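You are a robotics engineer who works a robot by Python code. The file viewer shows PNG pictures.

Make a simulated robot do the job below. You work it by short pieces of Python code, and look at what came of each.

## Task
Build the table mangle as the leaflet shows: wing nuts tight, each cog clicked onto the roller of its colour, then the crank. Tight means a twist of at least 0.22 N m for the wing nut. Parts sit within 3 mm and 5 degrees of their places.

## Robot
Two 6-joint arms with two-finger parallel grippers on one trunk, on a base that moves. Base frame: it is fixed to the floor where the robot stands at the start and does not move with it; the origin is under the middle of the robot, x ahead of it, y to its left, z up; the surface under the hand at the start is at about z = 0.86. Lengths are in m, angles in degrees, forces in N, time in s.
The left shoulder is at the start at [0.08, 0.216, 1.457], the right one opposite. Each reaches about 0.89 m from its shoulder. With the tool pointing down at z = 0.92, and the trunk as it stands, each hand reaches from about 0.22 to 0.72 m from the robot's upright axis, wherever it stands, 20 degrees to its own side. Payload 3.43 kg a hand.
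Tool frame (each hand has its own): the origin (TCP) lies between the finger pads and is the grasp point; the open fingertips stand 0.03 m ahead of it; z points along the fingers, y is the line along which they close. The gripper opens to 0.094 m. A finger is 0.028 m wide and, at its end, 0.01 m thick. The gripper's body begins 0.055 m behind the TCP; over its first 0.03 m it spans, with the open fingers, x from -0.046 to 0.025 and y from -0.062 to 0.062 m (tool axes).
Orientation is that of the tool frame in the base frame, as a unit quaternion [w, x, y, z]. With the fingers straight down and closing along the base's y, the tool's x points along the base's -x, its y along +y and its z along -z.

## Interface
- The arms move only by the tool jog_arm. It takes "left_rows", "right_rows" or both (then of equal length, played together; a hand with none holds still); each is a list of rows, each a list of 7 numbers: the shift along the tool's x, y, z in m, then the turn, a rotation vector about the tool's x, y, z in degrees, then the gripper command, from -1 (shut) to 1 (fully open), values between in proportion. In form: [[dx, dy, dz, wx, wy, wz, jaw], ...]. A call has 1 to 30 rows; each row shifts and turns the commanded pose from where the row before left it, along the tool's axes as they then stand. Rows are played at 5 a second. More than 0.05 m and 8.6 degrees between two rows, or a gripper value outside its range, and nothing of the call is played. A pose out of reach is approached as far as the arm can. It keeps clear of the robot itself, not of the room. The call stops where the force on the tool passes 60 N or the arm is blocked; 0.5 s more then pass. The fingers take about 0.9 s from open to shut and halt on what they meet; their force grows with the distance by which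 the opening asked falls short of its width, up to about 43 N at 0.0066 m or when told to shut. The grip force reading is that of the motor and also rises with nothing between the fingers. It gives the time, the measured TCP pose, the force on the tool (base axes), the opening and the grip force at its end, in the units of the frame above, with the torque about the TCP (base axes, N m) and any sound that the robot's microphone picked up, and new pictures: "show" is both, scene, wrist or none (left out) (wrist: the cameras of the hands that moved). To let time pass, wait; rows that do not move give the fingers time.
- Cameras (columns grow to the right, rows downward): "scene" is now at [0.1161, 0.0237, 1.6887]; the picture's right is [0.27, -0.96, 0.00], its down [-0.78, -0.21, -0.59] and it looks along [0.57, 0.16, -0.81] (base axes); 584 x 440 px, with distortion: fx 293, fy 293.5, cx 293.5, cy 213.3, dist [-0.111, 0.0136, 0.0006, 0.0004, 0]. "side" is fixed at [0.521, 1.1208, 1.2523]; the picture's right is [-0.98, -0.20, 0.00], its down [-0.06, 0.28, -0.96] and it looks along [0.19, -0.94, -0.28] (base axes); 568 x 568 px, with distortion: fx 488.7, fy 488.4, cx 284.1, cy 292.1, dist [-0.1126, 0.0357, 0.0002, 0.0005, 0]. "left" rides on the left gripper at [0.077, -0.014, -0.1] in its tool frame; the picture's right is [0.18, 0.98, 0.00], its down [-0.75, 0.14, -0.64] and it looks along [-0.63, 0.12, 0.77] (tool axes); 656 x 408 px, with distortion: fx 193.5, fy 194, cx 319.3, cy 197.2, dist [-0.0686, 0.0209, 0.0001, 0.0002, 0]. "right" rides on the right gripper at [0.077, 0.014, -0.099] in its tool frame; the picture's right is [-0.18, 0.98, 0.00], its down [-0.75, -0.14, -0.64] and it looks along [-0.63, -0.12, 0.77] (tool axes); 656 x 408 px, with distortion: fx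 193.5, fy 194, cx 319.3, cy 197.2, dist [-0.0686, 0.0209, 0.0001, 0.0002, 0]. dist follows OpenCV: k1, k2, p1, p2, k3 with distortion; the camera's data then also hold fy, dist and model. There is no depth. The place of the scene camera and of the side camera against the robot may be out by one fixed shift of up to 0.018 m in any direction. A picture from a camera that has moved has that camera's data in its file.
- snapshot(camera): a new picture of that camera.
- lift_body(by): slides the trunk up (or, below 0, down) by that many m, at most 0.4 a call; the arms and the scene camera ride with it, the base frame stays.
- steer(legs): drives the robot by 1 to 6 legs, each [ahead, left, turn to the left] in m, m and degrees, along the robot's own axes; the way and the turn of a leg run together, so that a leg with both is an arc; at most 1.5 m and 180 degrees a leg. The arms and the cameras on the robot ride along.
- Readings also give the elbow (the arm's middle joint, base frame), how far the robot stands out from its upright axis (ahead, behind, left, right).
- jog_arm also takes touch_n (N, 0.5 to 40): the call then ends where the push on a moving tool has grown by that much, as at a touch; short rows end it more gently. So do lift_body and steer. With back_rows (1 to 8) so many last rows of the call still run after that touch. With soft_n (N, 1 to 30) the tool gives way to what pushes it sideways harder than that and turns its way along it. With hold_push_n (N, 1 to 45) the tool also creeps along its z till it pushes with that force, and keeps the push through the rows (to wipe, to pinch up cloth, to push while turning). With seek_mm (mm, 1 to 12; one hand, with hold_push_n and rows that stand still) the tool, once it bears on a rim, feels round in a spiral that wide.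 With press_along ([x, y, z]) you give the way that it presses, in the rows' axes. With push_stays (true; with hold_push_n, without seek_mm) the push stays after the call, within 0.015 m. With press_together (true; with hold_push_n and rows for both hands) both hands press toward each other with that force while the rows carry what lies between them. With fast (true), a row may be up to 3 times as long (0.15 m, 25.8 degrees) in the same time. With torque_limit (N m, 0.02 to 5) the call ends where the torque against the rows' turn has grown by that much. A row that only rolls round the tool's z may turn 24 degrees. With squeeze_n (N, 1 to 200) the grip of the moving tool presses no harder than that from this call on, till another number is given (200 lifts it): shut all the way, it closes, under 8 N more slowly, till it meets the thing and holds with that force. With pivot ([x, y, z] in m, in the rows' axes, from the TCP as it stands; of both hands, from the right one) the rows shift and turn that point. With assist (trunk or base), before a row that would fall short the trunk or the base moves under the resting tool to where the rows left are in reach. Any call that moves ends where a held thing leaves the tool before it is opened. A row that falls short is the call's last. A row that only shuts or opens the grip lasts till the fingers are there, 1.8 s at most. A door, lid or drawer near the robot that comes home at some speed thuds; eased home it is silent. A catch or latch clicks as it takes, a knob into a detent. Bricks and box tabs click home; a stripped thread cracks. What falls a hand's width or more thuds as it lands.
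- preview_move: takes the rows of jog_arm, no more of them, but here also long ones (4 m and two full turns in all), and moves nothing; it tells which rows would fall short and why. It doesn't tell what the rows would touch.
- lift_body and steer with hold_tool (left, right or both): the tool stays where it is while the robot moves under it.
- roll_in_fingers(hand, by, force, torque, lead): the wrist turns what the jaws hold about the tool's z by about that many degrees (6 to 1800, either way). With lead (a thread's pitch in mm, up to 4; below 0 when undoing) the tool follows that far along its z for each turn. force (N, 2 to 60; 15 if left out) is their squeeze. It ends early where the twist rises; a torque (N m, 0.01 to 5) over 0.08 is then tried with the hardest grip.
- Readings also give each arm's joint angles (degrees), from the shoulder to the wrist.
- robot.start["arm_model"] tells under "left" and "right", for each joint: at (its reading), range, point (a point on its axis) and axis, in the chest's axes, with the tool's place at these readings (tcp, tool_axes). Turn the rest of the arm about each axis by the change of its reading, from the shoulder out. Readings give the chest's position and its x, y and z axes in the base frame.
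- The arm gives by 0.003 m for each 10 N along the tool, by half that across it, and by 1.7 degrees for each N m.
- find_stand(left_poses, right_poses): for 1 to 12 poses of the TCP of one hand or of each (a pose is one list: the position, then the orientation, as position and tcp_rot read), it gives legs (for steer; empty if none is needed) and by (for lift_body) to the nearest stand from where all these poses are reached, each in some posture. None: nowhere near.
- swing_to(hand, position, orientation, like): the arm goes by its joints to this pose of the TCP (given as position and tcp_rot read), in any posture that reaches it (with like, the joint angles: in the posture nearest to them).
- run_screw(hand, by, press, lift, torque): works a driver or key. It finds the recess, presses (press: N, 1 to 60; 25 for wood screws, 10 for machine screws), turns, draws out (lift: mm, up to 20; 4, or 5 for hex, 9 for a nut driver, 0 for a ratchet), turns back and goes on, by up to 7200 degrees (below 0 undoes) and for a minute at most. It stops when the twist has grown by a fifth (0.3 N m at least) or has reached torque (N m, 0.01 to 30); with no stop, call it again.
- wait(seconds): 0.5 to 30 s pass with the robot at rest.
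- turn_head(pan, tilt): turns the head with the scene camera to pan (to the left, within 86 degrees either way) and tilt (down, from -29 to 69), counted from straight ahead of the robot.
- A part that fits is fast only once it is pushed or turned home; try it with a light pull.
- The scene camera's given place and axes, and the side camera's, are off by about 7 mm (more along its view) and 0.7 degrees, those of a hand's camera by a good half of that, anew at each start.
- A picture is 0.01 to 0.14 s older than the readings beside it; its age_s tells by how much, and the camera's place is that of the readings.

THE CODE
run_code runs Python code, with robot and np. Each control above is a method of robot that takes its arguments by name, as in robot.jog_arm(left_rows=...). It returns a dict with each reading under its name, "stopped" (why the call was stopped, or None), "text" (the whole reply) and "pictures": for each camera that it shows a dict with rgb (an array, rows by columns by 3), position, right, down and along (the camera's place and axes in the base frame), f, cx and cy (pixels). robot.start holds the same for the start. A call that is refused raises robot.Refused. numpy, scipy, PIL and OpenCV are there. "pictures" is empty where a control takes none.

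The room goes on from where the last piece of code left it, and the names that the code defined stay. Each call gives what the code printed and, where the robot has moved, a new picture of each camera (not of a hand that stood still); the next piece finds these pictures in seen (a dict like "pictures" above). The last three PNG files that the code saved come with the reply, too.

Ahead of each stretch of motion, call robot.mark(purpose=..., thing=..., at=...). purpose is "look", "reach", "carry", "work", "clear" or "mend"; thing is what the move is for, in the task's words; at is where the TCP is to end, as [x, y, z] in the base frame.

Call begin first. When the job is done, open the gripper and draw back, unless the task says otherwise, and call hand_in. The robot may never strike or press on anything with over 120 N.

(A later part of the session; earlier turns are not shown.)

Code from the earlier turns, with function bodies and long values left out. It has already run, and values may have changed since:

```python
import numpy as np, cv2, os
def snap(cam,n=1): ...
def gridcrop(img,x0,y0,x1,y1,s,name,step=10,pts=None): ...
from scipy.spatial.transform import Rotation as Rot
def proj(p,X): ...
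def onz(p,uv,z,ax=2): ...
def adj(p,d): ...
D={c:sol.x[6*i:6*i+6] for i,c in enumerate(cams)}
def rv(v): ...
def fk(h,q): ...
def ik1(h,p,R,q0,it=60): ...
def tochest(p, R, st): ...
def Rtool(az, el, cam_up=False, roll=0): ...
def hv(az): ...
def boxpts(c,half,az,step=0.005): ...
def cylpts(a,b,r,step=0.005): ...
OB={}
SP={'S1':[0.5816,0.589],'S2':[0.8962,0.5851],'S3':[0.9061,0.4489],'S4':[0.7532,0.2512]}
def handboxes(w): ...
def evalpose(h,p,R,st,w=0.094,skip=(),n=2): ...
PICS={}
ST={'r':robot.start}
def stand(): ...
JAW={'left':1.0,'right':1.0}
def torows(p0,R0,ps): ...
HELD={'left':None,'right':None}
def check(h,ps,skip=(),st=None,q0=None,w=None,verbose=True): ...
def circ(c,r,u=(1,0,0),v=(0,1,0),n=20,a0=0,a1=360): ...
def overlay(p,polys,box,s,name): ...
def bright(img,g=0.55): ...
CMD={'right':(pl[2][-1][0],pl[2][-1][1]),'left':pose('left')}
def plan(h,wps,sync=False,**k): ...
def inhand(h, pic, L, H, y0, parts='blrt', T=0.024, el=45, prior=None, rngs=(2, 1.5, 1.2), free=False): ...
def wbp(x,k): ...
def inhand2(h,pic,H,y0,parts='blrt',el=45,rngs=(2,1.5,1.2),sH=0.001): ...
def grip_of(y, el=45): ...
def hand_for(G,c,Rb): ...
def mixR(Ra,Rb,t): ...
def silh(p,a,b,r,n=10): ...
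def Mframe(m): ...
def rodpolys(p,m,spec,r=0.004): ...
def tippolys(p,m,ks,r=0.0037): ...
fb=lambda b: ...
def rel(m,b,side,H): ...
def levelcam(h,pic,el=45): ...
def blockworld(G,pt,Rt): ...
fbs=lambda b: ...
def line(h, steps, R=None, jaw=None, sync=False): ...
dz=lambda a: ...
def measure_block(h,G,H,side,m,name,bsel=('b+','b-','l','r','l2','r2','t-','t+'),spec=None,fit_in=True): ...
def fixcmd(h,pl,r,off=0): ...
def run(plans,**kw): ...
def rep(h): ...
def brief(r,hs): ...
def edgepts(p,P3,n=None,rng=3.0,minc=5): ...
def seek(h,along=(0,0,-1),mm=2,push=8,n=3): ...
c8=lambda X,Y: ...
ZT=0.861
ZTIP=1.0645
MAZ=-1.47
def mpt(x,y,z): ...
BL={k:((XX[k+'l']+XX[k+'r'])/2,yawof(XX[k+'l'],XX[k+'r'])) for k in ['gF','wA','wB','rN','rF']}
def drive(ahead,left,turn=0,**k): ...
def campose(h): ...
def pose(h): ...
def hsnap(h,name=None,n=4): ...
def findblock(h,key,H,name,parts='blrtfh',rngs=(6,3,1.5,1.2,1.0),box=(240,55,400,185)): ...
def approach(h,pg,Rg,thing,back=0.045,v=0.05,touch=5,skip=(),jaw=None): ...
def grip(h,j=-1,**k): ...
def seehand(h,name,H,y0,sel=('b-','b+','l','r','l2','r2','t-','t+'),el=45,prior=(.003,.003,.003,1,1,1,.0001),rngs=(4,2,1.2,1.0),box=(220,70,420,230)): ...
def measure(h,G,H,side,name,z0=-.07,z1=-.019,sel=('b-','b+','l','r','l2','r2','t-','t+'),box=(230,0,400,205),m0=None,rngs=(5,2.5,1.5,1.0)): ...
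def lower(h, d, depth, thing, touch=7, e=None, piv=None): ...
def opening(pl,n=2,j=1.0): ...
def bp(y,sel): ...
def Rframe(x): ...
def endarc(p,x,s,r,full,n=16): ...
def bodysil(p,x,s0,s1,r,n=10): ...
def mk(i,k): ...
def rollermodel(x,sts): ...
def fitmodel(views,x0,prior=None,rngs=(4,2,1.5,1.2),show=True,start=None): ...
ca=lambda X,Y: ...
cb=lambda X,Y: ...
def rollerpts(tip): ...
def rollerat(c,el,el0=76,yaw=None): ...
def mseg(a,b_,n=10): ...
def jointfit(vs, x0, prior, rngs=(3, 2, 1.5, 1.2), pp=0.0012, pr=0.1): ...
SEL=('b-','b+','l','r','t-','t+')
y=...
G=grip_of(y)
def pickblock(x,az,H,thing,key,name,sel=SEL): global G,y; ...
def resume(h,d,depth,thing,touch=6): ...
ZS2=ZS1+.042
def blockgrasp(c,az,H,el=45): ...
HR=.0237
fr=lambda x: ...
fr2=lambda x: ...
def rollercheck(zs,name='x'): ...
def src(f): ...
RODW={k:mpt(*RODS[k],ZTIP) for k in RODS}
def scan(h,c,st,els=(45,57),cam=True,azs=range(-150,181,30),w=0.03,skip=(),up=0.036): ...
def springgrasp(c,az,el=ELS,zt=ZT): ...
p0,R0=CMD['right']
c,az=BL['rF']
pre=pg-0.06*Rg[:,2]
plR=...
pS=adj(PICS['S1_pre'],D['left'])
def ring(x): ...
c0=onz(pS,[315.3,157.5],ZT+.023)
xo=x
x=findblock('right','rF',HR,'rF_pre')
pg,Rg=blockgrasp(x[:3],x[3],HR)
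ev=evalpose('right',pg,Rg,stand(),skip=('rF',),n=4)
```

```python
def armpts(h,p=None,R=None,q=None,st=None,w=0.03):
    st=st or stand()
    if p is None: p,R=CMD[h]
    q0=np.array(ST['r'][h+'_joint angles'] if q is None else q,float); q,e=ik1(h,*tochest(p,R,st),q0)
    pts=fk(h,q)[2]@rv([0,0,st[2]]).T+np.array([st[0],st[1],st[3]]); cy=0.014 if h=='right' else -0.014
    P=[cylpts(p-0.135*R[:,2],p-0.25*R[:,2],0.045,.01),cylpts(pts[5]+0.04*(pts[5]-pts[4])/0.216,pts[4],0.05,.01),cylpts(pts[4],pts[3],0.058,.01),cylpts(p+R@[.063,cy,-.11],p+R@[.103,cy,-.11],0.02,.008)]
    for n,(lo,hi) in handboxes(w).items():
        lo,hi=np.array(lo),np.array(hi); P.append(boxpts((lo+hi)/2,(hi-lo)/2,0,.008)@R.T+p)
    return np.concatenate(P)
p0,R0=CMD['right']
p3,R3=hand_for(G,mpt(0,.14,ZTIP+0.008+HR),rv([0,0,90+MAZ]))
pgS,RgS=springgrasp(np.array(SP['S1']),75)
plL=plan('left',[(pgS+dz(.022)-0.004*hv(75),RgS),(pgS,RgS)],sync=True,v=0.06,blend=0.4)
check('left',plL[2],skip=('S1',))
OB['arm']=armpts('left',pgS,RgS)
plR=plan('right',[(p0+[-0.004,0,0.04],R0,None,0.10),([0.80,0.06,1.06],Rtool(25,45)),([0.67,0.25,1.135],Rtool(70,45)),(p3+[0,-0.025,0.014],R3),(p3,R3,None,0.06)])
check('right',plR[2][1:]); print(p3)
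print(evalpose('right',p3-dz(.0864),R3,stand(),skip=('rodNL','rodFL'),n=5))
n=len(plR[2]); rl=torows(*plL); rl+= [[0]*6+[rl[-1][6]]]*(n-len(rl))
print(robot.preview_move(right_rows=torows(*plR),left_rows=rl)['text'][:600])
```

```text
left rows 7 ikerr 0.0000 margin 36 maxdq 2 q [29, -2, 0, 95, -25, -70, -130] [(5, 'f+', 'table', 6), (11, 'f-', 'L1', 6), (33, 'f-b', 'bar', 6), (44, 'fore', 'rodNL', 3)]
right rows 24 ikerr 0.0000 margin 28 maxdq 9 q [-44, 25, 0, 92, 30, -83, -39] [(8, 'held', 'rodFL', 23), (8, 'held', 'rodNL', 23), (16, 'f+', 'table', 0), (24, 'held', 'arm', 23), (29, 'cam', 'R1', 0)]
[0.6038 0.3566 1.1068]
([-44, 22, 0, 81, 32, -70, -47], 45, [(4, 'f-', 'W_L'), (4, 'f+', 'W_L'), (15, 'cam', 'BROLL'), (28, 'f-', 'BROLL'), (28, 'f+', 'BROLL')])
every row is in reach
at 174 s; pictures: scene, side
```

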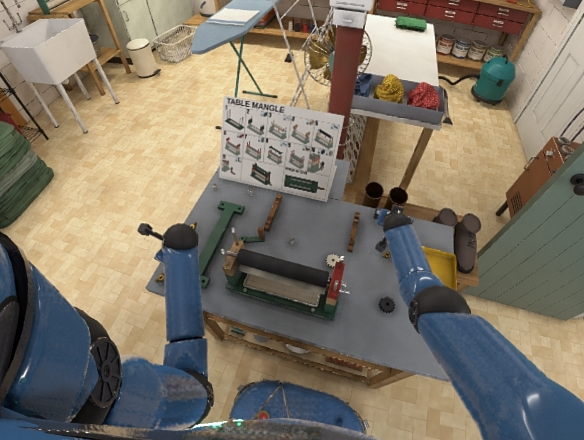

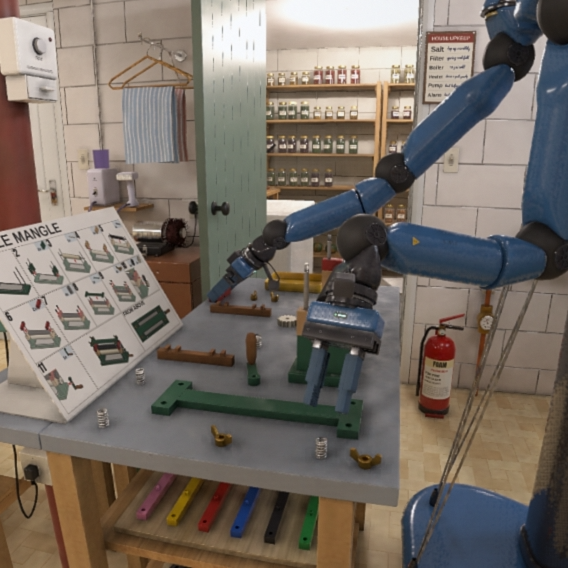

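```python
robot.mark(purpose='carry',thing='second red cap',at=p3.tolist())
r=run({'left':plL,'right':plR})
m,d,e,d2,e2=measure('right',G,HR,+1,'rF_over',z0=-.065,sel=SEL+('h-','h+'))
pS=hsnap('left','S1_in'); gridcrop(bright(pS['rgb'],.8),270,110,380,210,8,'b.png',pts=proj(pS,[np.r_[SP['S1'],ZT+.023]]))
```

```text
left p [0.5771, 0.5794, 0.898] F [-0.6, -0.1, -0.4] T [0.0, 0.0, 0.0] w 0.0323 gf 0.1 q [28.8, -2.5, 0.0, 95.1, -24.6, -70.0, -130.2]
right p [0.6013, 0.3562, 1.1041] F [0.6, 0.6, -1.3] T [0.02, 0.0, -0.03] w 0.0889 gf 42.7 q [-43.8, 24.3, 0.0, 92.2, 30.1, -82.2, -39.2]
t 179.1 stopped None chest [0.1695, 0.0906, 1.4557] {}
   left cam [0.5764 0.5798 0.8984] err mm [-0.5  0.3 -0.4] rot [ 0.03 -0.06 -0.21]
   right cam [0.6015 0.3563 1.1044] err mm [-2.4 -0.3 -2.4] rot [0.29 0.08 0.  ]
fit [ 0.6002  0.2356  1.0645 -1.466   0.0005  0.0178] n 55 med res px 0.15 sd [0.0001 0.0002 0.0003 0.0499 0.0793 0.0703]
stored grip: block bottom - rod tips (mangle frame) mm [-1.77 -1.38  5.64] rot [ 0.29  0.07 -0.  ]
refit: block bottom - rod tips (mangle frame) mm [-1.79 -1.29  5.59] rot [0.16 0.14 0.05]
at 179 s; pictures: scene, right, left, side, a.png, b.png
```

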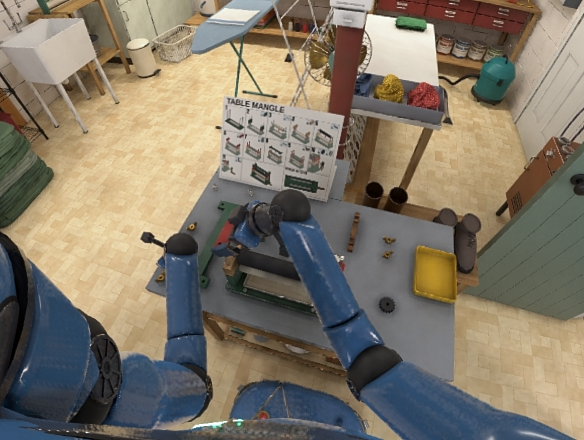

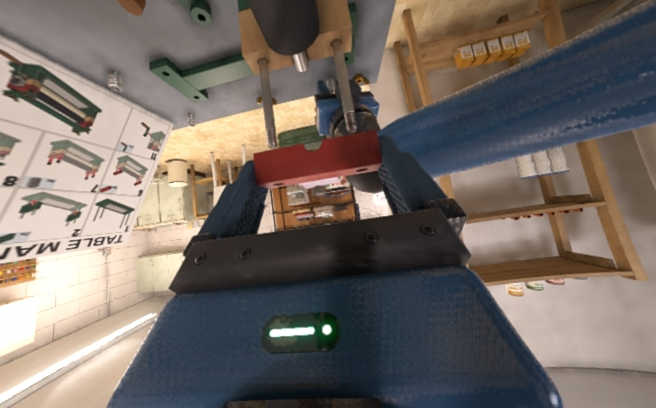

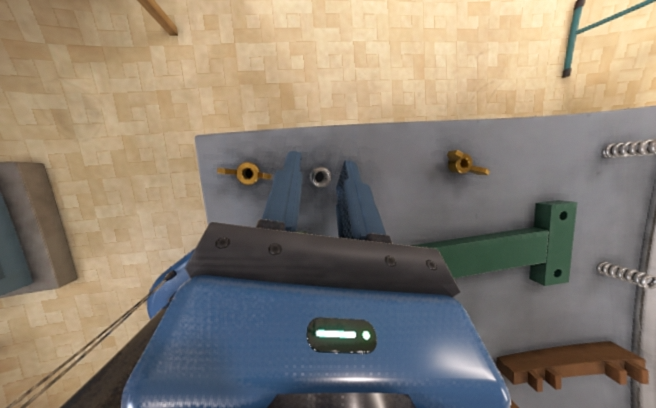

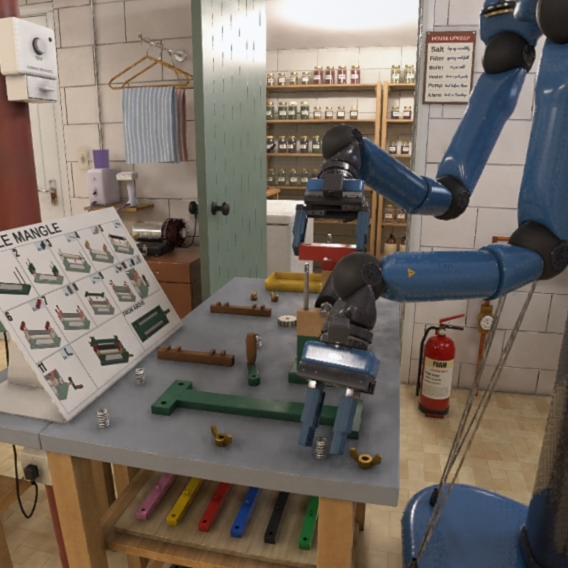

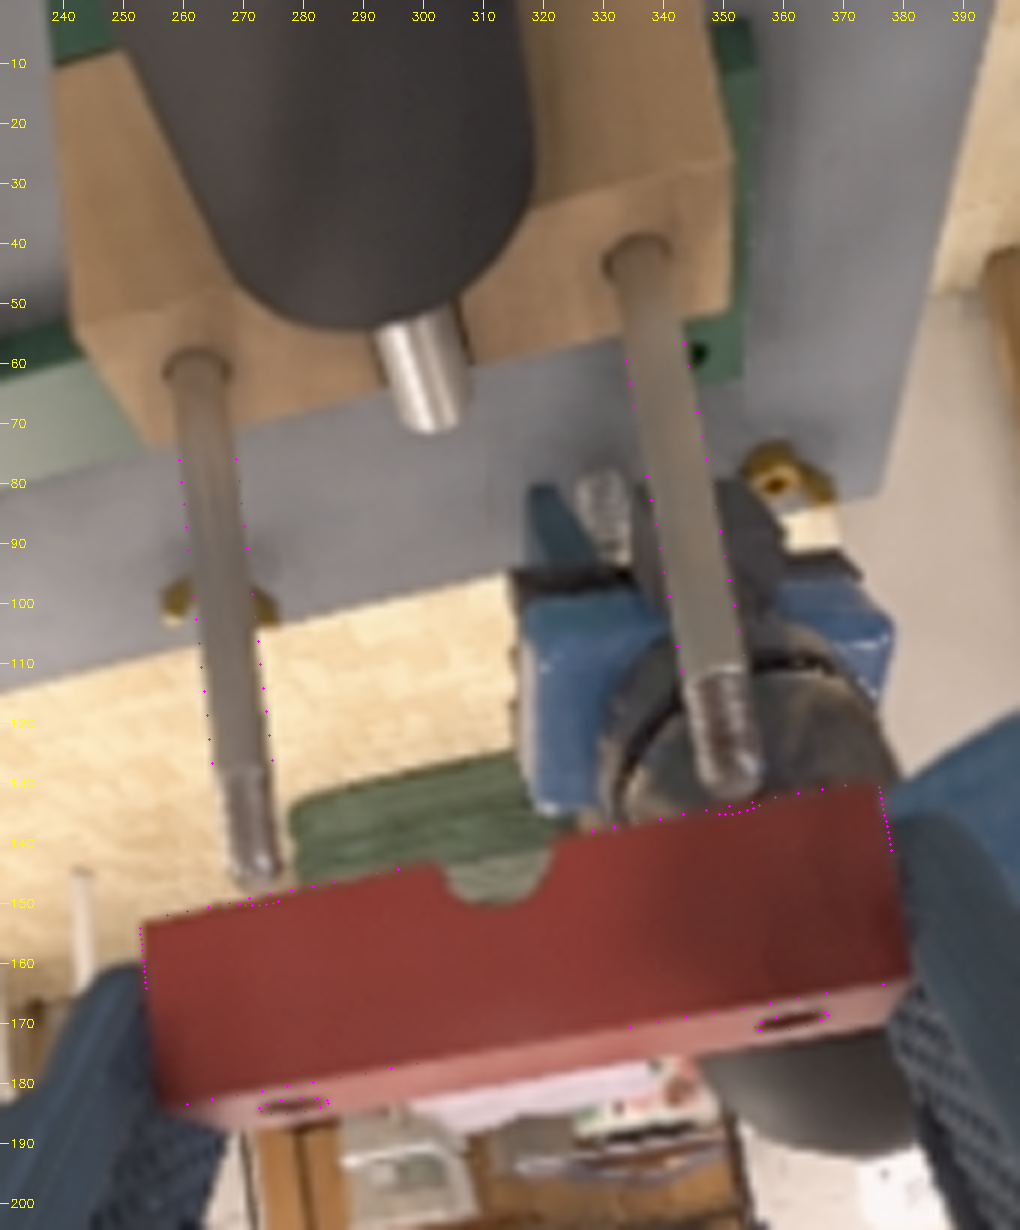

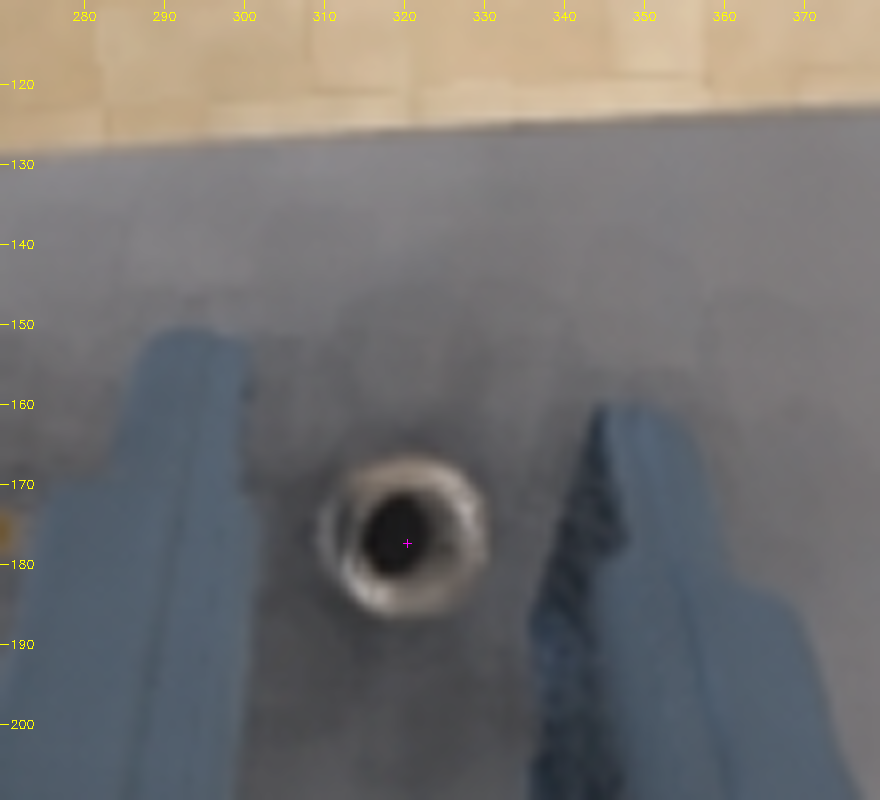

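```python
dd=(d+d2)/2; dd[0]*=0.9
r=lower('right',dd,0.0784,'second red cap',touch=6)
p=hsnap('right','rF_seat'); gridcrop(bright(p['rgb'],.75),230,40,400,215,6,'a.png')
```

```text
right p [0.6045, 0.3566, 1.0851] F [-0.7, 0.3, 0.3] T [0.03, -0.02, 0.01] w 0.0889 gf 43.1 q [-43.6, 23.6, 0.0, 89.5, 30.5, -79.2, -41.2]
t 182.1 stopped stopped in row 13 (right hand): the force on the tool changed by as much as was asked; the commanded pose now lies on the row's line, as far along as the tool got chest [0.1691, 0.0905, 1.4556] {}
   right cam [0.6044 0.3566 1.0846] err mm [-1.  -1.3  0. ] rot [ 0.41 -0.11  0.02]
below tips mm 14.2 of 78.39999999999999
at 182 s; pictures: scene, right, side, a.png
```

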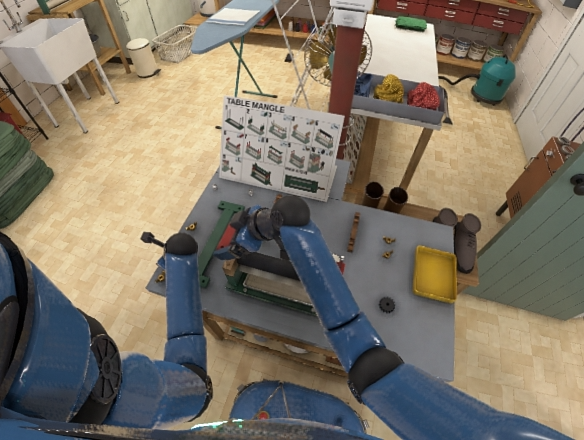

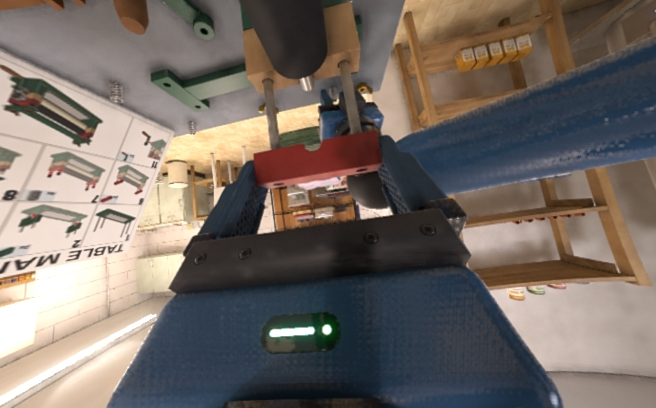

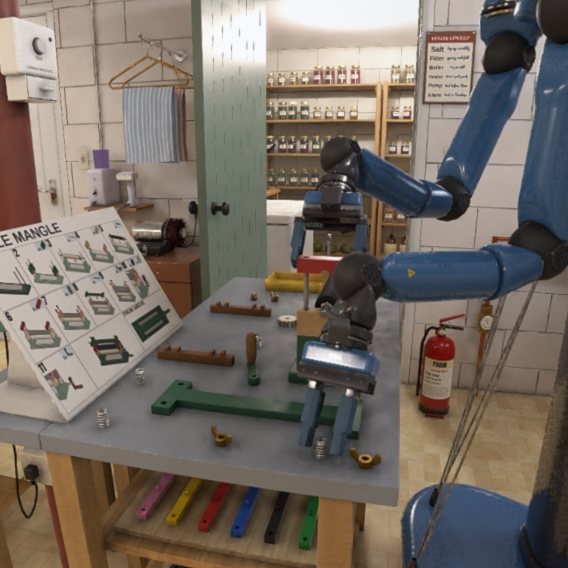

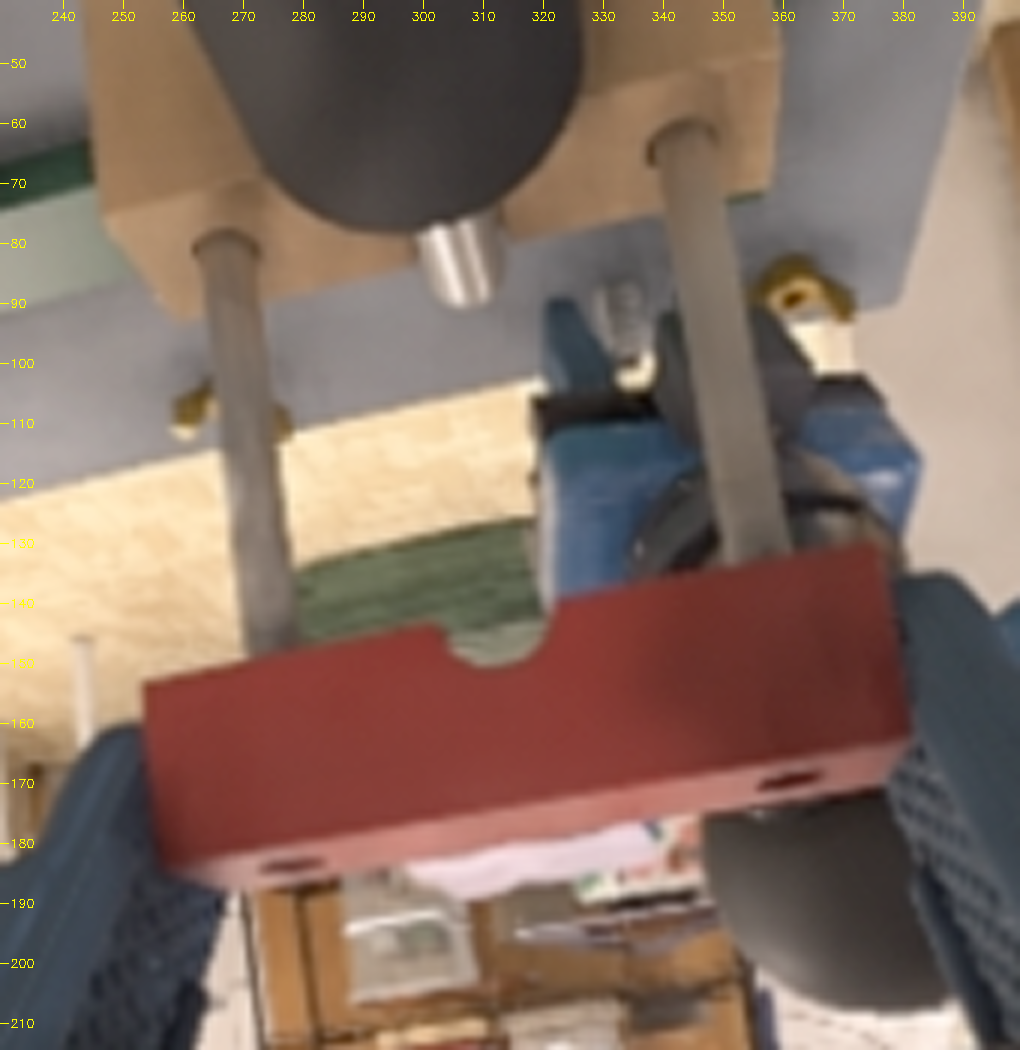

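```python
m,d,e,d2,e2=measure('right',G,HR,+1,'rF_t1',z0=-.068,z1=-.024,sel=SEL+('h-','h+'))
dd=(d+d2)/2
if 0.0003<np.linalg.norm(dd[:2])<0.0014:
    r=resume('right',dd,0.0784,'second red cap',touch=6)
    p=hsnap('right','rF_seat'); gridcrop(bright(p['rgb'],.75),230,40,400,215,6,'a.png')
```

```text
fit [ 0.6008  0.2352  1.0645 -1.4659  0.0049 -0.0031] n 55 med res px 0.20 sd [0.0001 0.0002 0.0003 0.0499 0.0794 0.0712]
stored grip: block bottom - rod tips (mangle frame) mm [  0.66  -0.55 -14.11] rot [ 0.41 -0.09  0.01]
refit: block bottom - rod tips (mangle frame) mm [  0.55  -0.78 -14.12] rot [ 0.16 -0.03  0.2 ]
right p [0.6033, 0.3581, 1.0847] F [-0.8, -0.2, -0.2] T [0.0, -0.02, -0.03] w 0.0889 gf 43.4 q [-43.8, 23.7, 0.0, 89.4, 30.3, -79.2, -41.1]
t 183.8 stopped stopped in row 6 (right hand): the force on the tool changed by as much as was asked; the commanded pose now lies on the row's line, as far along as the tool got chest [0.1692, 0.0903, 1.4557] {}
   right cam [0.6037 0.3576 1.0853] err mm [-1.2 -0.9  0. ] rot [ 0.29 -0.12  0.03]
below tips mm 13.5 of 78.39999999999999
at 184 s; pictures: scene, side, a.png
```

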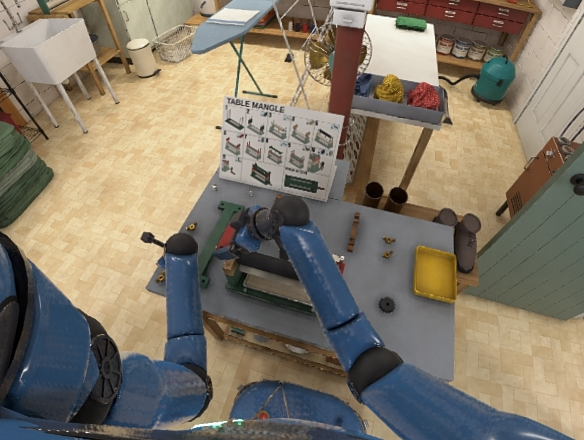

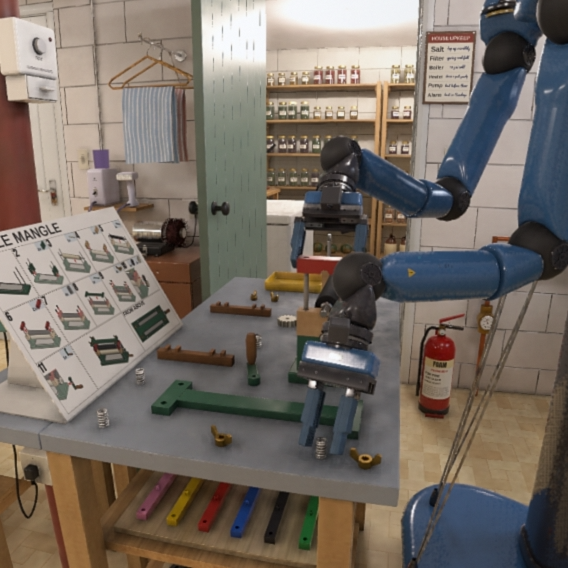

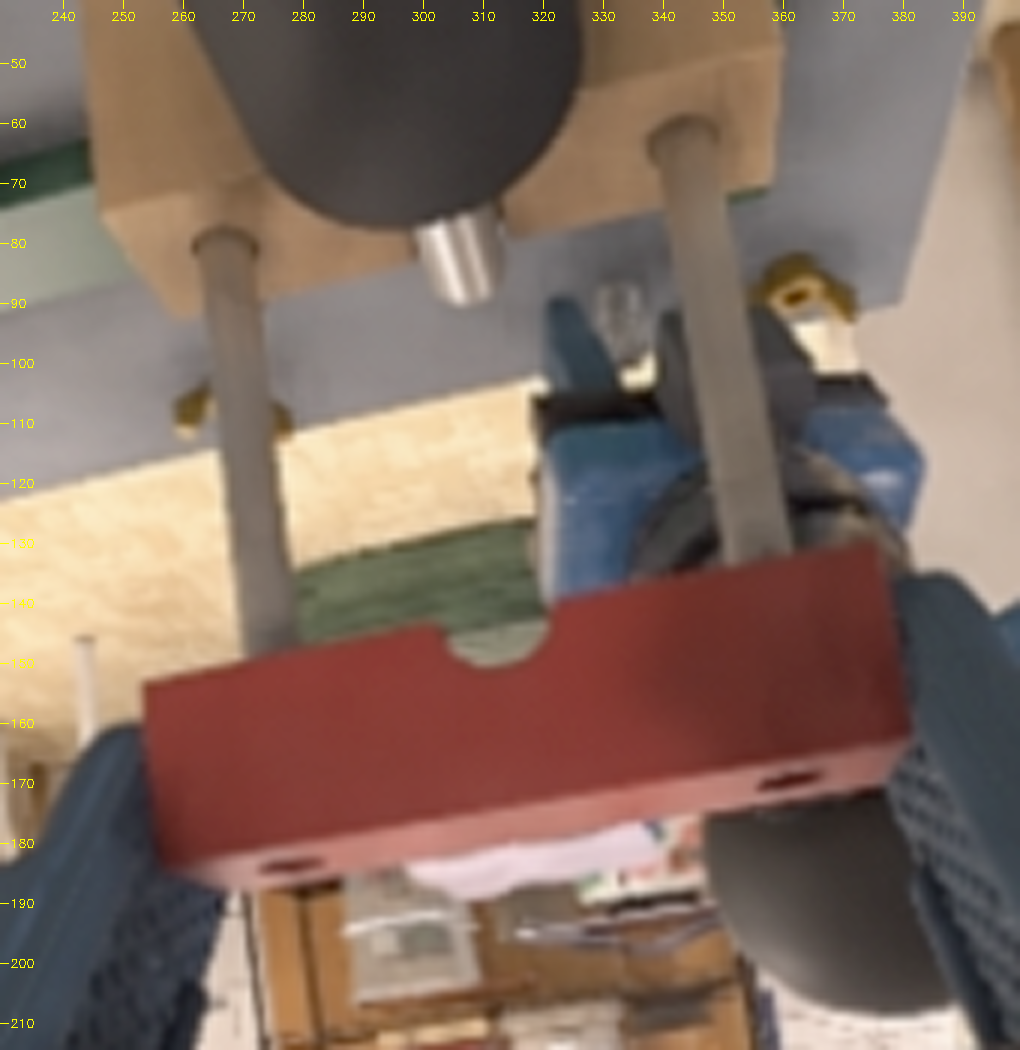

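```python
m,d,e,d2,e2=measure('right',G,HR,+1,'rF_t2',z0=-.068,z1=-.024,sel=SEL+('h-','h+'))
a=PICS['rF_t1']['rgb'].astype(np.float32); b_=PICS['rF_t2']['rgb'].astype(np.float32); c_=PICS['rN_t1']['rgb'].astype(np.float32)
for box in [(240,20,365,95),(255,95,290,145),(340,80,365,128),(260,140,380,185)]:
    x0,y0,x1,y1=box; print(box,cv2.phaseCorrelate(a[y0:y1,x0:x1].mean(2),b_[y0:y1,x0:x1].mean(2),cv2.createHanningWindow((x1-x0,y1-y0),cv2.CV_32F))[0])
```

```text
fit [ 0.6     0.2354  1.0645 -1.466  -0.0012 -0.0174] n 54 med res px 0.18 sd [0.0001 0.0002 0.0003 0.0499 0.0794 0.0714]
stored grip: block bottom - rod tips (mangle frame) mm [  0.7    0.17 -13.47] rot [ 0.29 -0.1   0.03]
refit: block bottom - rod tips (mangle frame) mm [  0.58  -0.14 -13.46] rot [ 0.01 -0.04  0.23]
(240, 20, 365, 95) (0.34110812534855484, -0.11197194379727904)
(255, 95, 290, 145) (-0.30697667470316503, 0.106715621531837)
(340, 80, 365, 128) (1.1775000347702722, 0.3538657302123518)
(260, 140, 380, 185) (0.31784210929831147, 0.45089465740447565)
at 184 s; pictures: a.png
```

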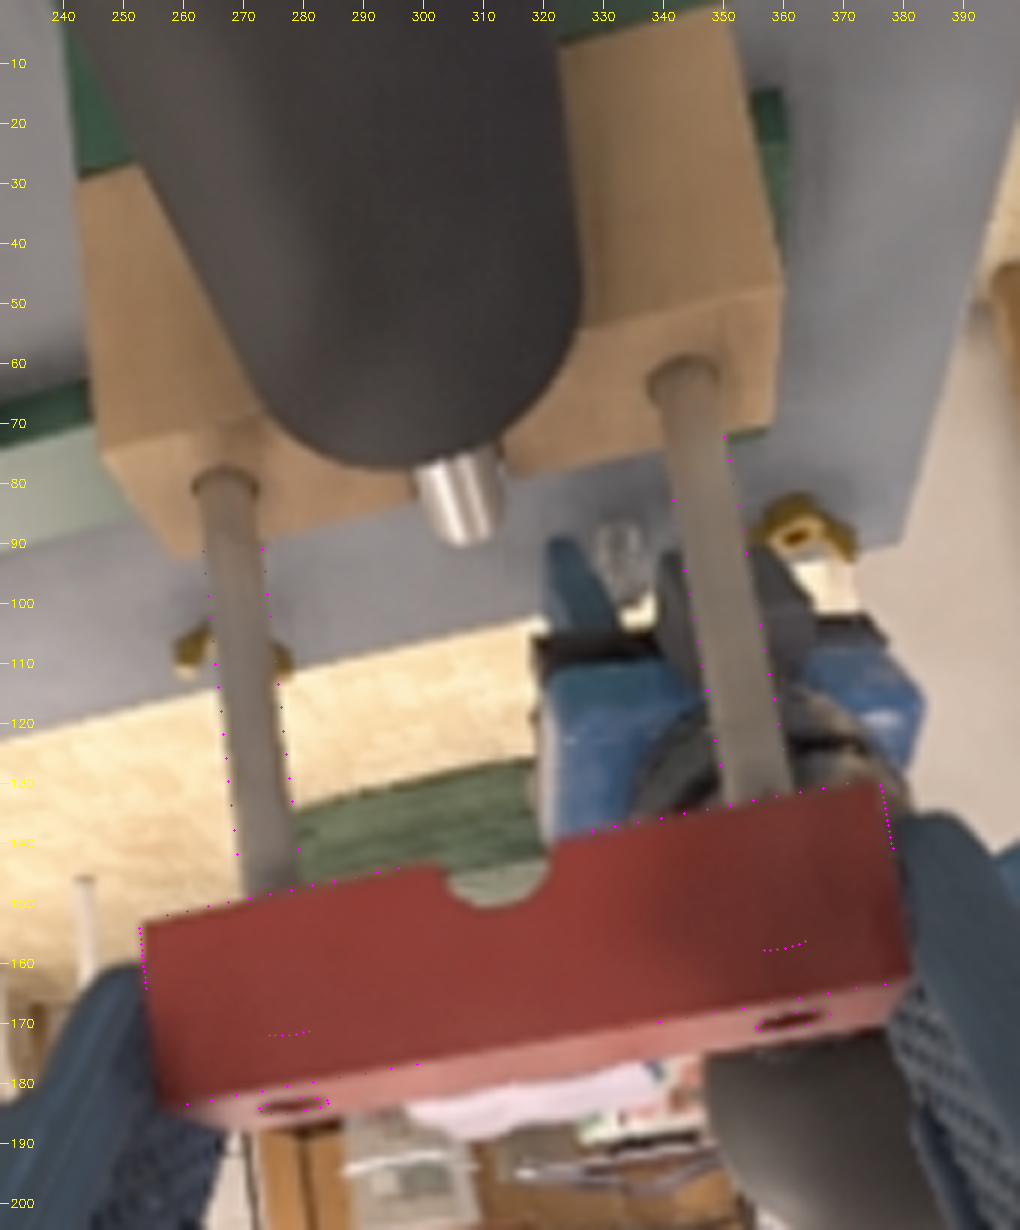

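```python
dd=np.array([0.0007,0.0,-0.0135])
r=resume('right',dd,0.0784,'second red cap',touch=6)
p=hsnap('right','rF_seat'); gridcrop(bright(p['rgb'],.75),230,40,400,215,6,'a.png')
```

```text
right p [0.604, 0.3581, 1.0202] F [0.4, 0.8, 0.4] T [0.05, -0.01, 0.01] w 0.0889 gf 43.1 q [-43.8, 21.6, 0.0, 80.9, 31.9, -70.0, -46.8]
t 188.2 stopped stopped in row 14 (right hand): the force on the tool changed by as much as was asked; the commanded pose now lies on the row's line, as far along as the tool got chest [0.1694, 0.0902, 1.4557] {}
   right cam [0.6035 0.3579 1.0205] err mm [-0.7 -0.7  0. ] rot [ 0.41 -0.09  0.05]
below tips mm 78.3 of 78.39999999999999
at 188 s; pictures: scene, right, side, a.png
```

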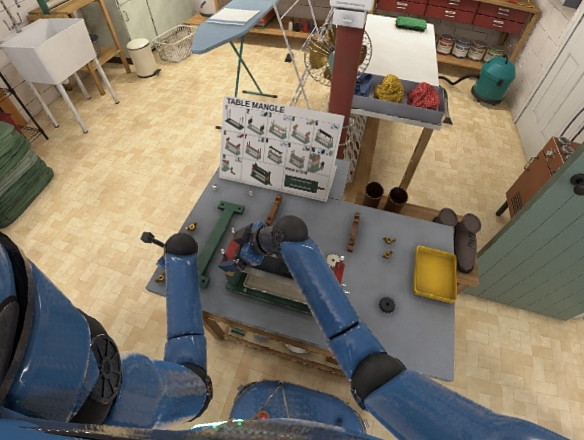

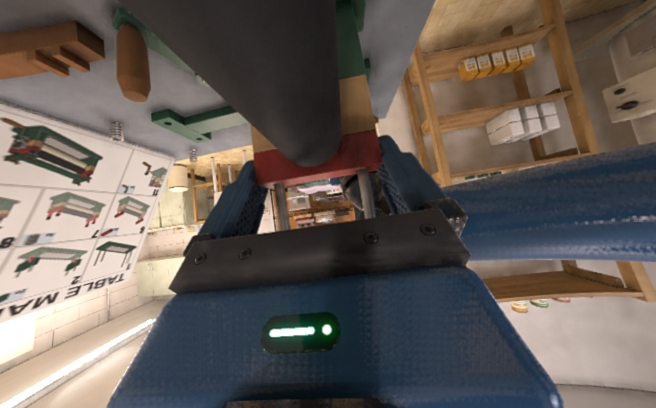

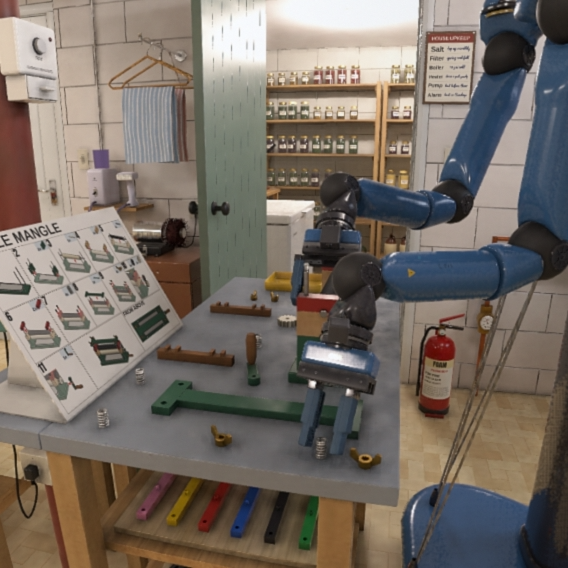

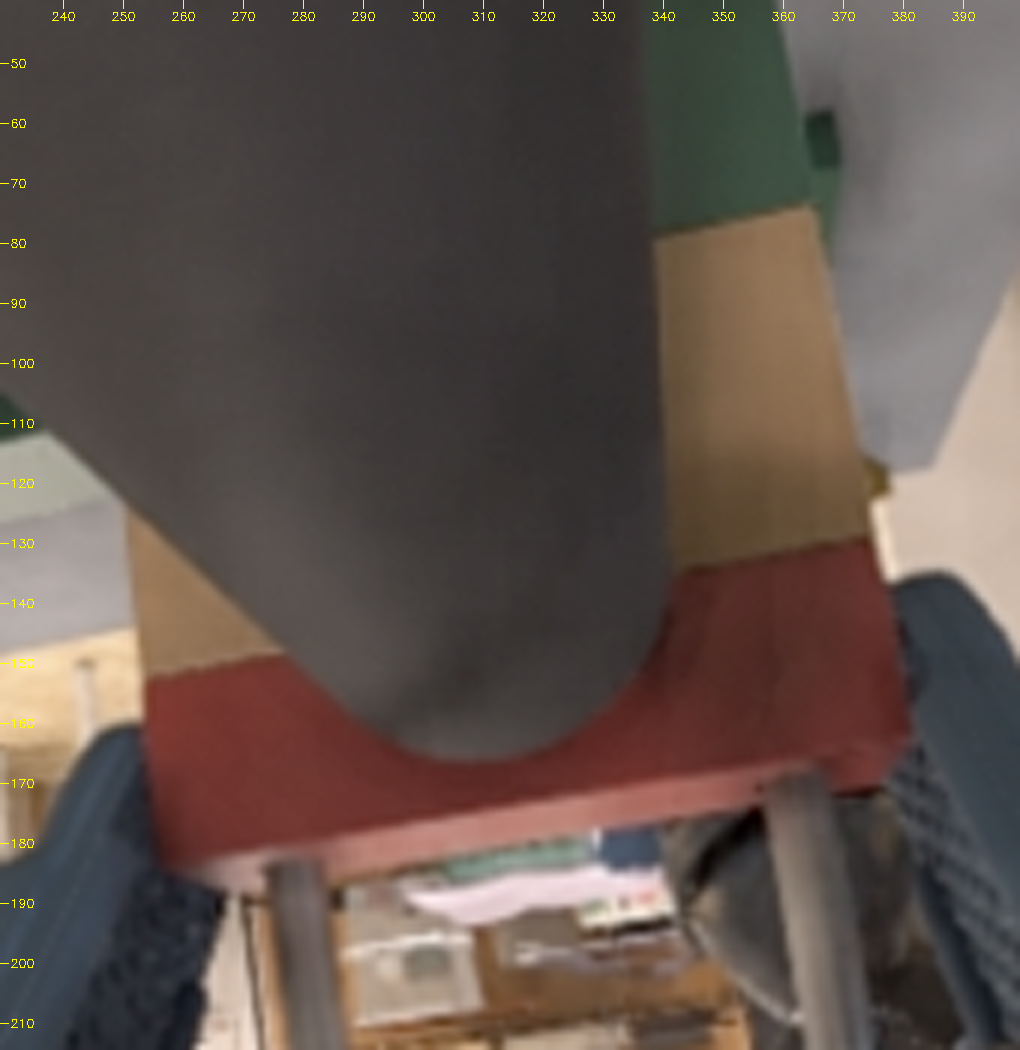

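```python
HELD['right']=None
OB['R_L']=boxpts(mpt(0,.14,ZS2+HR/2),[.045,.012,HR/2],MAZ); OB.pop('arm')
robot.mark(purpose='reach',thing='spring',at=CMD['left'][0].tolist())
r=grip('left',squeeze_n=20)
pS=hsnap('left','S1_held',n=6); gridcrop(bright(pS['rgb'],.8),290,145,350,205,14,'b.png',pts=proj(pS,[np.r_[SP['S1'],ZT+.023]]))
sd=adj(snap('side',6),D['side']); gridcrop(sd['rgb'],295,420,350,470,16,'a.png',step=5,pts=proj(sd,[np.r_[SP['S1'],ZT+.024],np.r_[SP['S1'],ZT]]))
```

```text
left p [0.5772, 0.5793, 0.8978] F [-0.3, -0.8, -0.2] T [0.01, 0.0, 0.0] w 0.014 gf 17.0 q [28.8, -2.4, 0.0, 95.0, -24.6, -70.1, -130.2]
t 189.8 stopped None chest [0.1695, 0.0904, 1.4557] {'left_mean force': [-0.16, 0.2, 0.12], 'right_mean force': [0.53, 0.1, 0.88]}
at 190 s; pictures: scene, left, side, b.png, a.png
```

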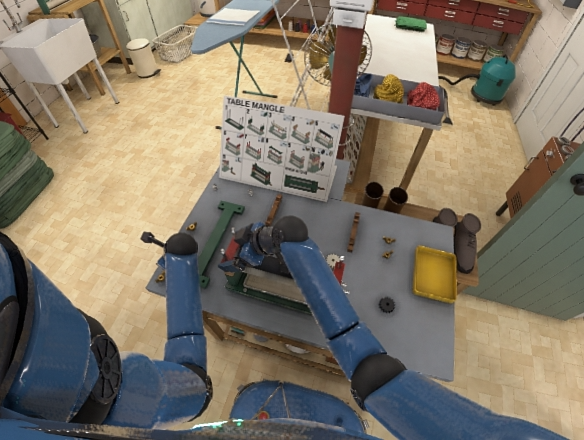

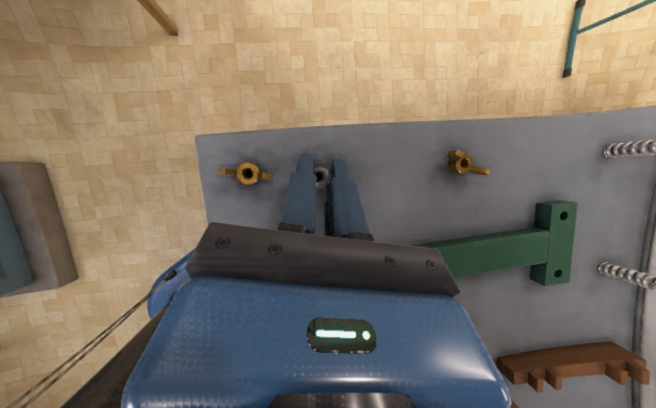

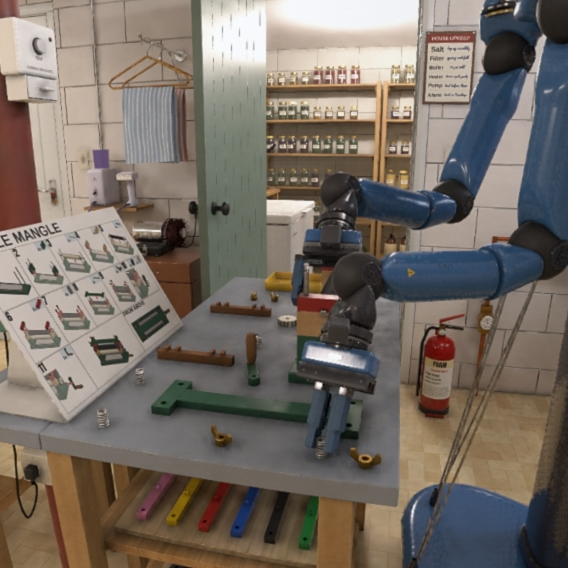

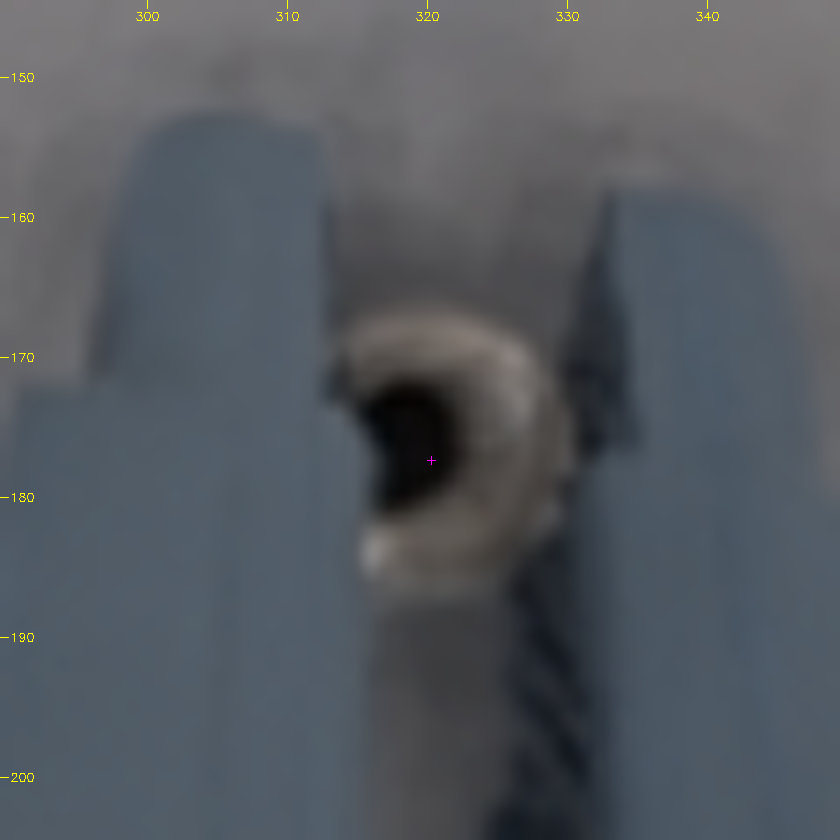

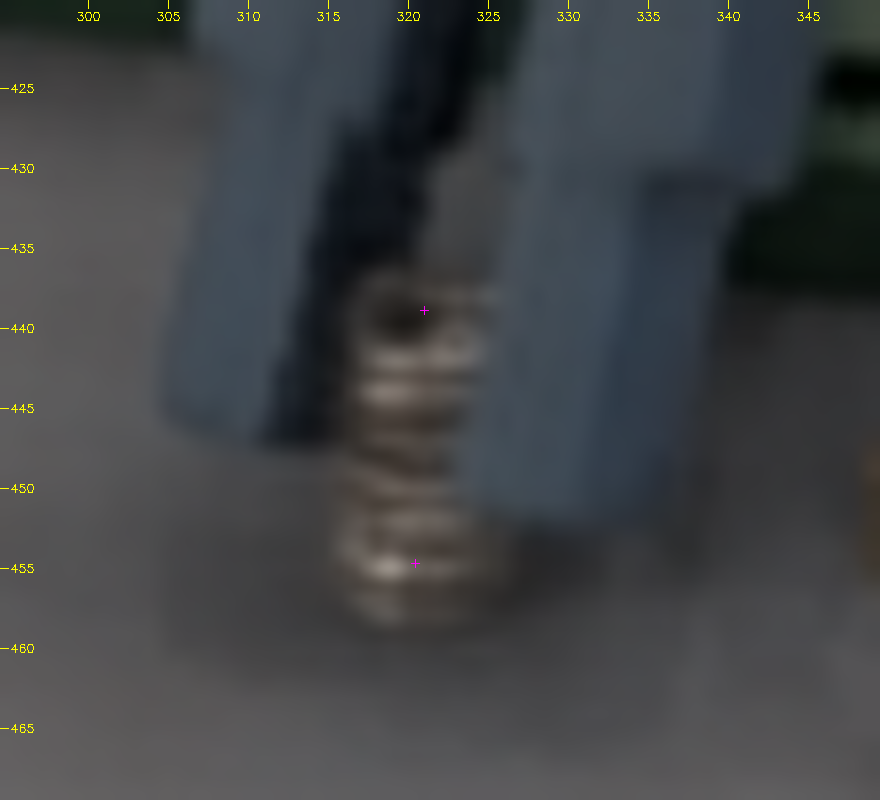

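```python
HS=0.024; ZRED=ZS2+HR
def springin(p,uv,zb=ZT,arc=None):
    pt,Rt=pose('left'); c0=onz(p,uv,zb+HS-.001)
    return Rt.T@(np.r_[c0[:2],zb]-pt), Rt.T@np.array([0,0,1.])
def spring_hand(GS,c,az,el):
    R=Rtool(az,el,cam_up=True); a=R@GS[1]; w=np.cross(a,[0,0,1.]); R=Rot.from_rotvec(w).as_matrix()@R
    return np.array(c)-R@GS[0],R
pin=adj(PICS['S1_in'],D['left']); c0=onz(pin,[320,176.5],ZT+.023)
x=fitmodel([(pin,ring)],np.r_[c0,.0073],np.array([.002,.002,.0001,.001]),rngs=(1.5,1.2,1.0)); print(proj(pin,[x[:3]]))
GS=springin(pS,[320.2,176.6]); print(GS)
HELD['left']=cylpts(GS[0],GS[0]+HS*GS[1],.007,.003); OB.pop('S1')
for az in (25,35,45):
    pH,RH=spring_hand(GS,RODW['FL']+dz(.008),az,57); print(az,evalpose('left',pH,RH,stand(),w=.014,skip=('rodFL',),n=2),evalpose('left',pH-dz(.0627),RH,stand(),w=.024,skip=('rodFL','R_L'),n=3))
st2=(0.179,0.3002,0,1.456)
for p_,az,el in [((0.56,-0.06,1.11),20,40),((0.57,-0.07,1.10),35,40),((0.57,-0.07,1.10),45,35),((0.58,-0.08,1.09),55,35)]:
    print(p_,az,el,evalpose('right',p_,Rtool(az,el),stand(),n=1),evalpose('right',p_,Rtool(az,el),st2,n=1))
```

```text
fit [0.5803 0.5916 0.884  0.0072] n 27 med res px 0.17 sd [0.0001 0.0001 0.0001 0.0001]
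[[320.7548 176.7697]]
(array([-0.0098,  0.0002,  0.0381]), array([ 0.5447, -0.0006, -0.8386]))
25 ([3, -3, 0, 136, -12, -102, -164], 8, [(46, 'f-b', 'rodNL'), (46, 'f-', 'rodNL')]) ([3, -9, 0, 129, -12, -89, -161], 11, [(9, 'f-b', 'rodNL'), (14, 'box', 'rodNL'), (15, 'rail', 'rodNL')])
35 ([-1, -1, 0, 134, -19, -104, -154], 11, [(44, 'f-b', 'rodNL'), (44, 'f-', 'rodNL')]) ([-1, -7, 0, 127, -19, -92, -150], 20, [(7, 'f-b', 'rodNL'), (17, 'box', 'rodNL'), (17, 'rail', 'rodNL')])
45 ([-4, 1, 0, 132, -26, -108, -144], 7, [(43, 'f-', 'rodNL'), (44, 'f-b', 'rodNL')]) ([-4, -5, 0, 125, -24, -96, -139], 19, [(12, 'f-b', 'rodNL'), (21, 'rail', 'rodNL'), (21, 'box', 'rodNL')])
(0.56, -0.06, 1.11) 20 40 ([-4, -27, 0, 147, 13, -71, -15], 0, [(93, 'f+', 'rodNR')]) ([52, -11, 0, 135, 48, -100, -53], 12, [(93, 'f+', 'rodNR')])
(0.57, -0.07, 1.1) 35 40 ([10, -21, 0, 141, 33, -82, -38], 6, [(99, 'f+', 'rodNR')]) ([53, -3, 0, 126, 54, -109, -63], 6, [(99, 'f+', 'rodNR')])
(0.57, -0.07, 1.1) 45 35 ([17, -20, 0, 137, 47, -86, -52], 10, [(102, 'f+', 'rodNR')]) ([55, 0, 0, 119, 62, -114, -70], 1, [(102, 'f+', 'rodNR')])
(0.58, -0.08, 1.09) 55 35 ([21, -13, 0, 131, 53, -95, -60], 16, [(114, 'f+', 'rodNR')]) ([53, 6, 0, 110, 63, -119, -77], -4, [(114, 'f+', 'rodNR')])
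at 190 s; pictures: none, as the robot has not moved
```

```python
p0,R0=CMD['right']; WAITR=(np.array([0.59,-0.07,1.10]),Rtool(30,40))
JAW['right']=1.
plR=opening(plan('right',[(p0-0.045*R0[:,2],R0,1.,0.10),([0.603,0.28,1.122],Rtool(80,45)),([0.60,0.08,1.125],Rtool(52,42)),(WAITR[0],WAITR[1])]),n=2); JAW['right']=-1.
check('right',plR[2][:4],skip=('R_L','W_L')); check('right',plR[2][4:])
p0,R0=CMD['left']; pH,RH=spring_hand(GS,RODW['FL']+dz(.008),40,57)
plL=plan('left',[(p0+dz(.04),R0,None,0.12),([0.605,0.50,1.07],Rtool(58,55,cam_up=True)),(pH+[-0.004,0.03,0.014],RH),(pH,RH,None,0.06)])
check('left',plL[2][1:],w=.014); print(len(plR[2]),len(plL[2]))
k=7; plL2=(plL[0],plL[1],[(plL[0],plL[1],-1.)]*k+plL[2])
from scipy.spatial import cKDTree
def mutual(plL,plR,wl=.02,wr=.094,step=2):
    n=max(len(plL[2]),len(plR[2])); out=[]
    for i in range(0,n,step):
        a=plL[2][min(i,len(plL[2])-1)]; b=plR[2][min(i,len(plR[2])-1)]
        out.append(round(cKDTree(armpts('left',a[0],a[1],w=wl)).query(armpts('right',b[0],b[1],w=wr))[0].min()*1000))
    print('arm to arm mm',out)
mutual(plL2,plR)
```

```text
right rows 4 ikerr 0.0000 margin 42 maxdq 2 q [-43, 21, 0, 83, 32, -73, -46] [(11, 'f+', 'rodNL', 3), (11, 'f-', 'rodFL', 0), (15, 'cam', 'BROLL', 0)]
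right rows 17 ikerr 0.0000 margin 7 maxdq 6 q [6, -19, 0, 140, 28, -78, -32] [(11, 'f+', 'R_L', 0), (12, 'f+', 'rodNL', 0), (13, 'f-', 'rodFL', 0), (23, 'f+', 'rodNR', 11), (29, 'f+', 'W_L', 0)]
left rows 16 ikerr 0.0000 margin 8 maxdq 5 q [-2, 0, 0, 133, -22, -106, -149] [(9, 'held', 'rodFL', 15), (20, 'f-', 'L1', 0), (20, 'f-', 'table', 0), (41, 'f-', 'bar', 0), (44, 'f-', 'rodNL', 15)]
21 17
arm to arm mm [41, 42, 46, 64, 103, 144, 184, 227, 264, 296, 298, 284]
at 190 s; pictures: none, as the robot has not moved
```

```python
robot.mark(purpose='carry',thing='spring',at=pH.tolist())
r=run({'left':plL2,'right':plR})
pS=hsnap('left','S1_over',n=6)
def capsq(side,z=None): 
    z=ZRED if z is None else z; y0=.14*side
    return [mseg((-.045,y0-.012,z),(.045,y0-.012,z),24),mseg((-.045,y0+.012,z),(.045,y0+.012,z),24),mseg((-.045,y0-.012,z),(-.045,y0+.012,z),8),mseg((.045,y0-.012,z),(.045,y0+.012,z),8)]
pb=dict(pS); pb['rgb']=bright(pS['rgb'],.7)
overlay(pb,capsq(1)+[circ(RODW[k],.0036,n=16) for k in ('FL','NL')],(250,130,380,250),9,'a.png')
```

```text
left p [0.6242, 0.3656, 1.1087] F [-0.2, -0.8, -0.5] T [0.0, 0.03, 0.0] w 0.014 gf 16.7 q [-2.9, -0.9, 0.0, 133.4, -22.6, -105.6, -148.5]
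right p [0.5875, -0.0699, 1.0997] F [0.0, -0.2, 0.2] T [-0.03, 0.01, 0.02] w 0.0938 gf 0.0 q [7.4, -19.9, 0.0, 140.1, 28.8, -78.2, -32.4]
t 195.2 stopped None chest [0.1694, 0.0902, 1.4557] {}
   left cam [0.6251 0.3652 1.1091] err mm [-1.5 -0.4 -0.7] rot [-0.1  -0.22  0.05]
   right cam [ 0.5879 -0.0703  1.0993] err mm [-2.1 -0.3 -0.7] rot [ 0.38 -0.16  0.3 ]
at 195 s; pictures: scene, right, left, side, a.png
```

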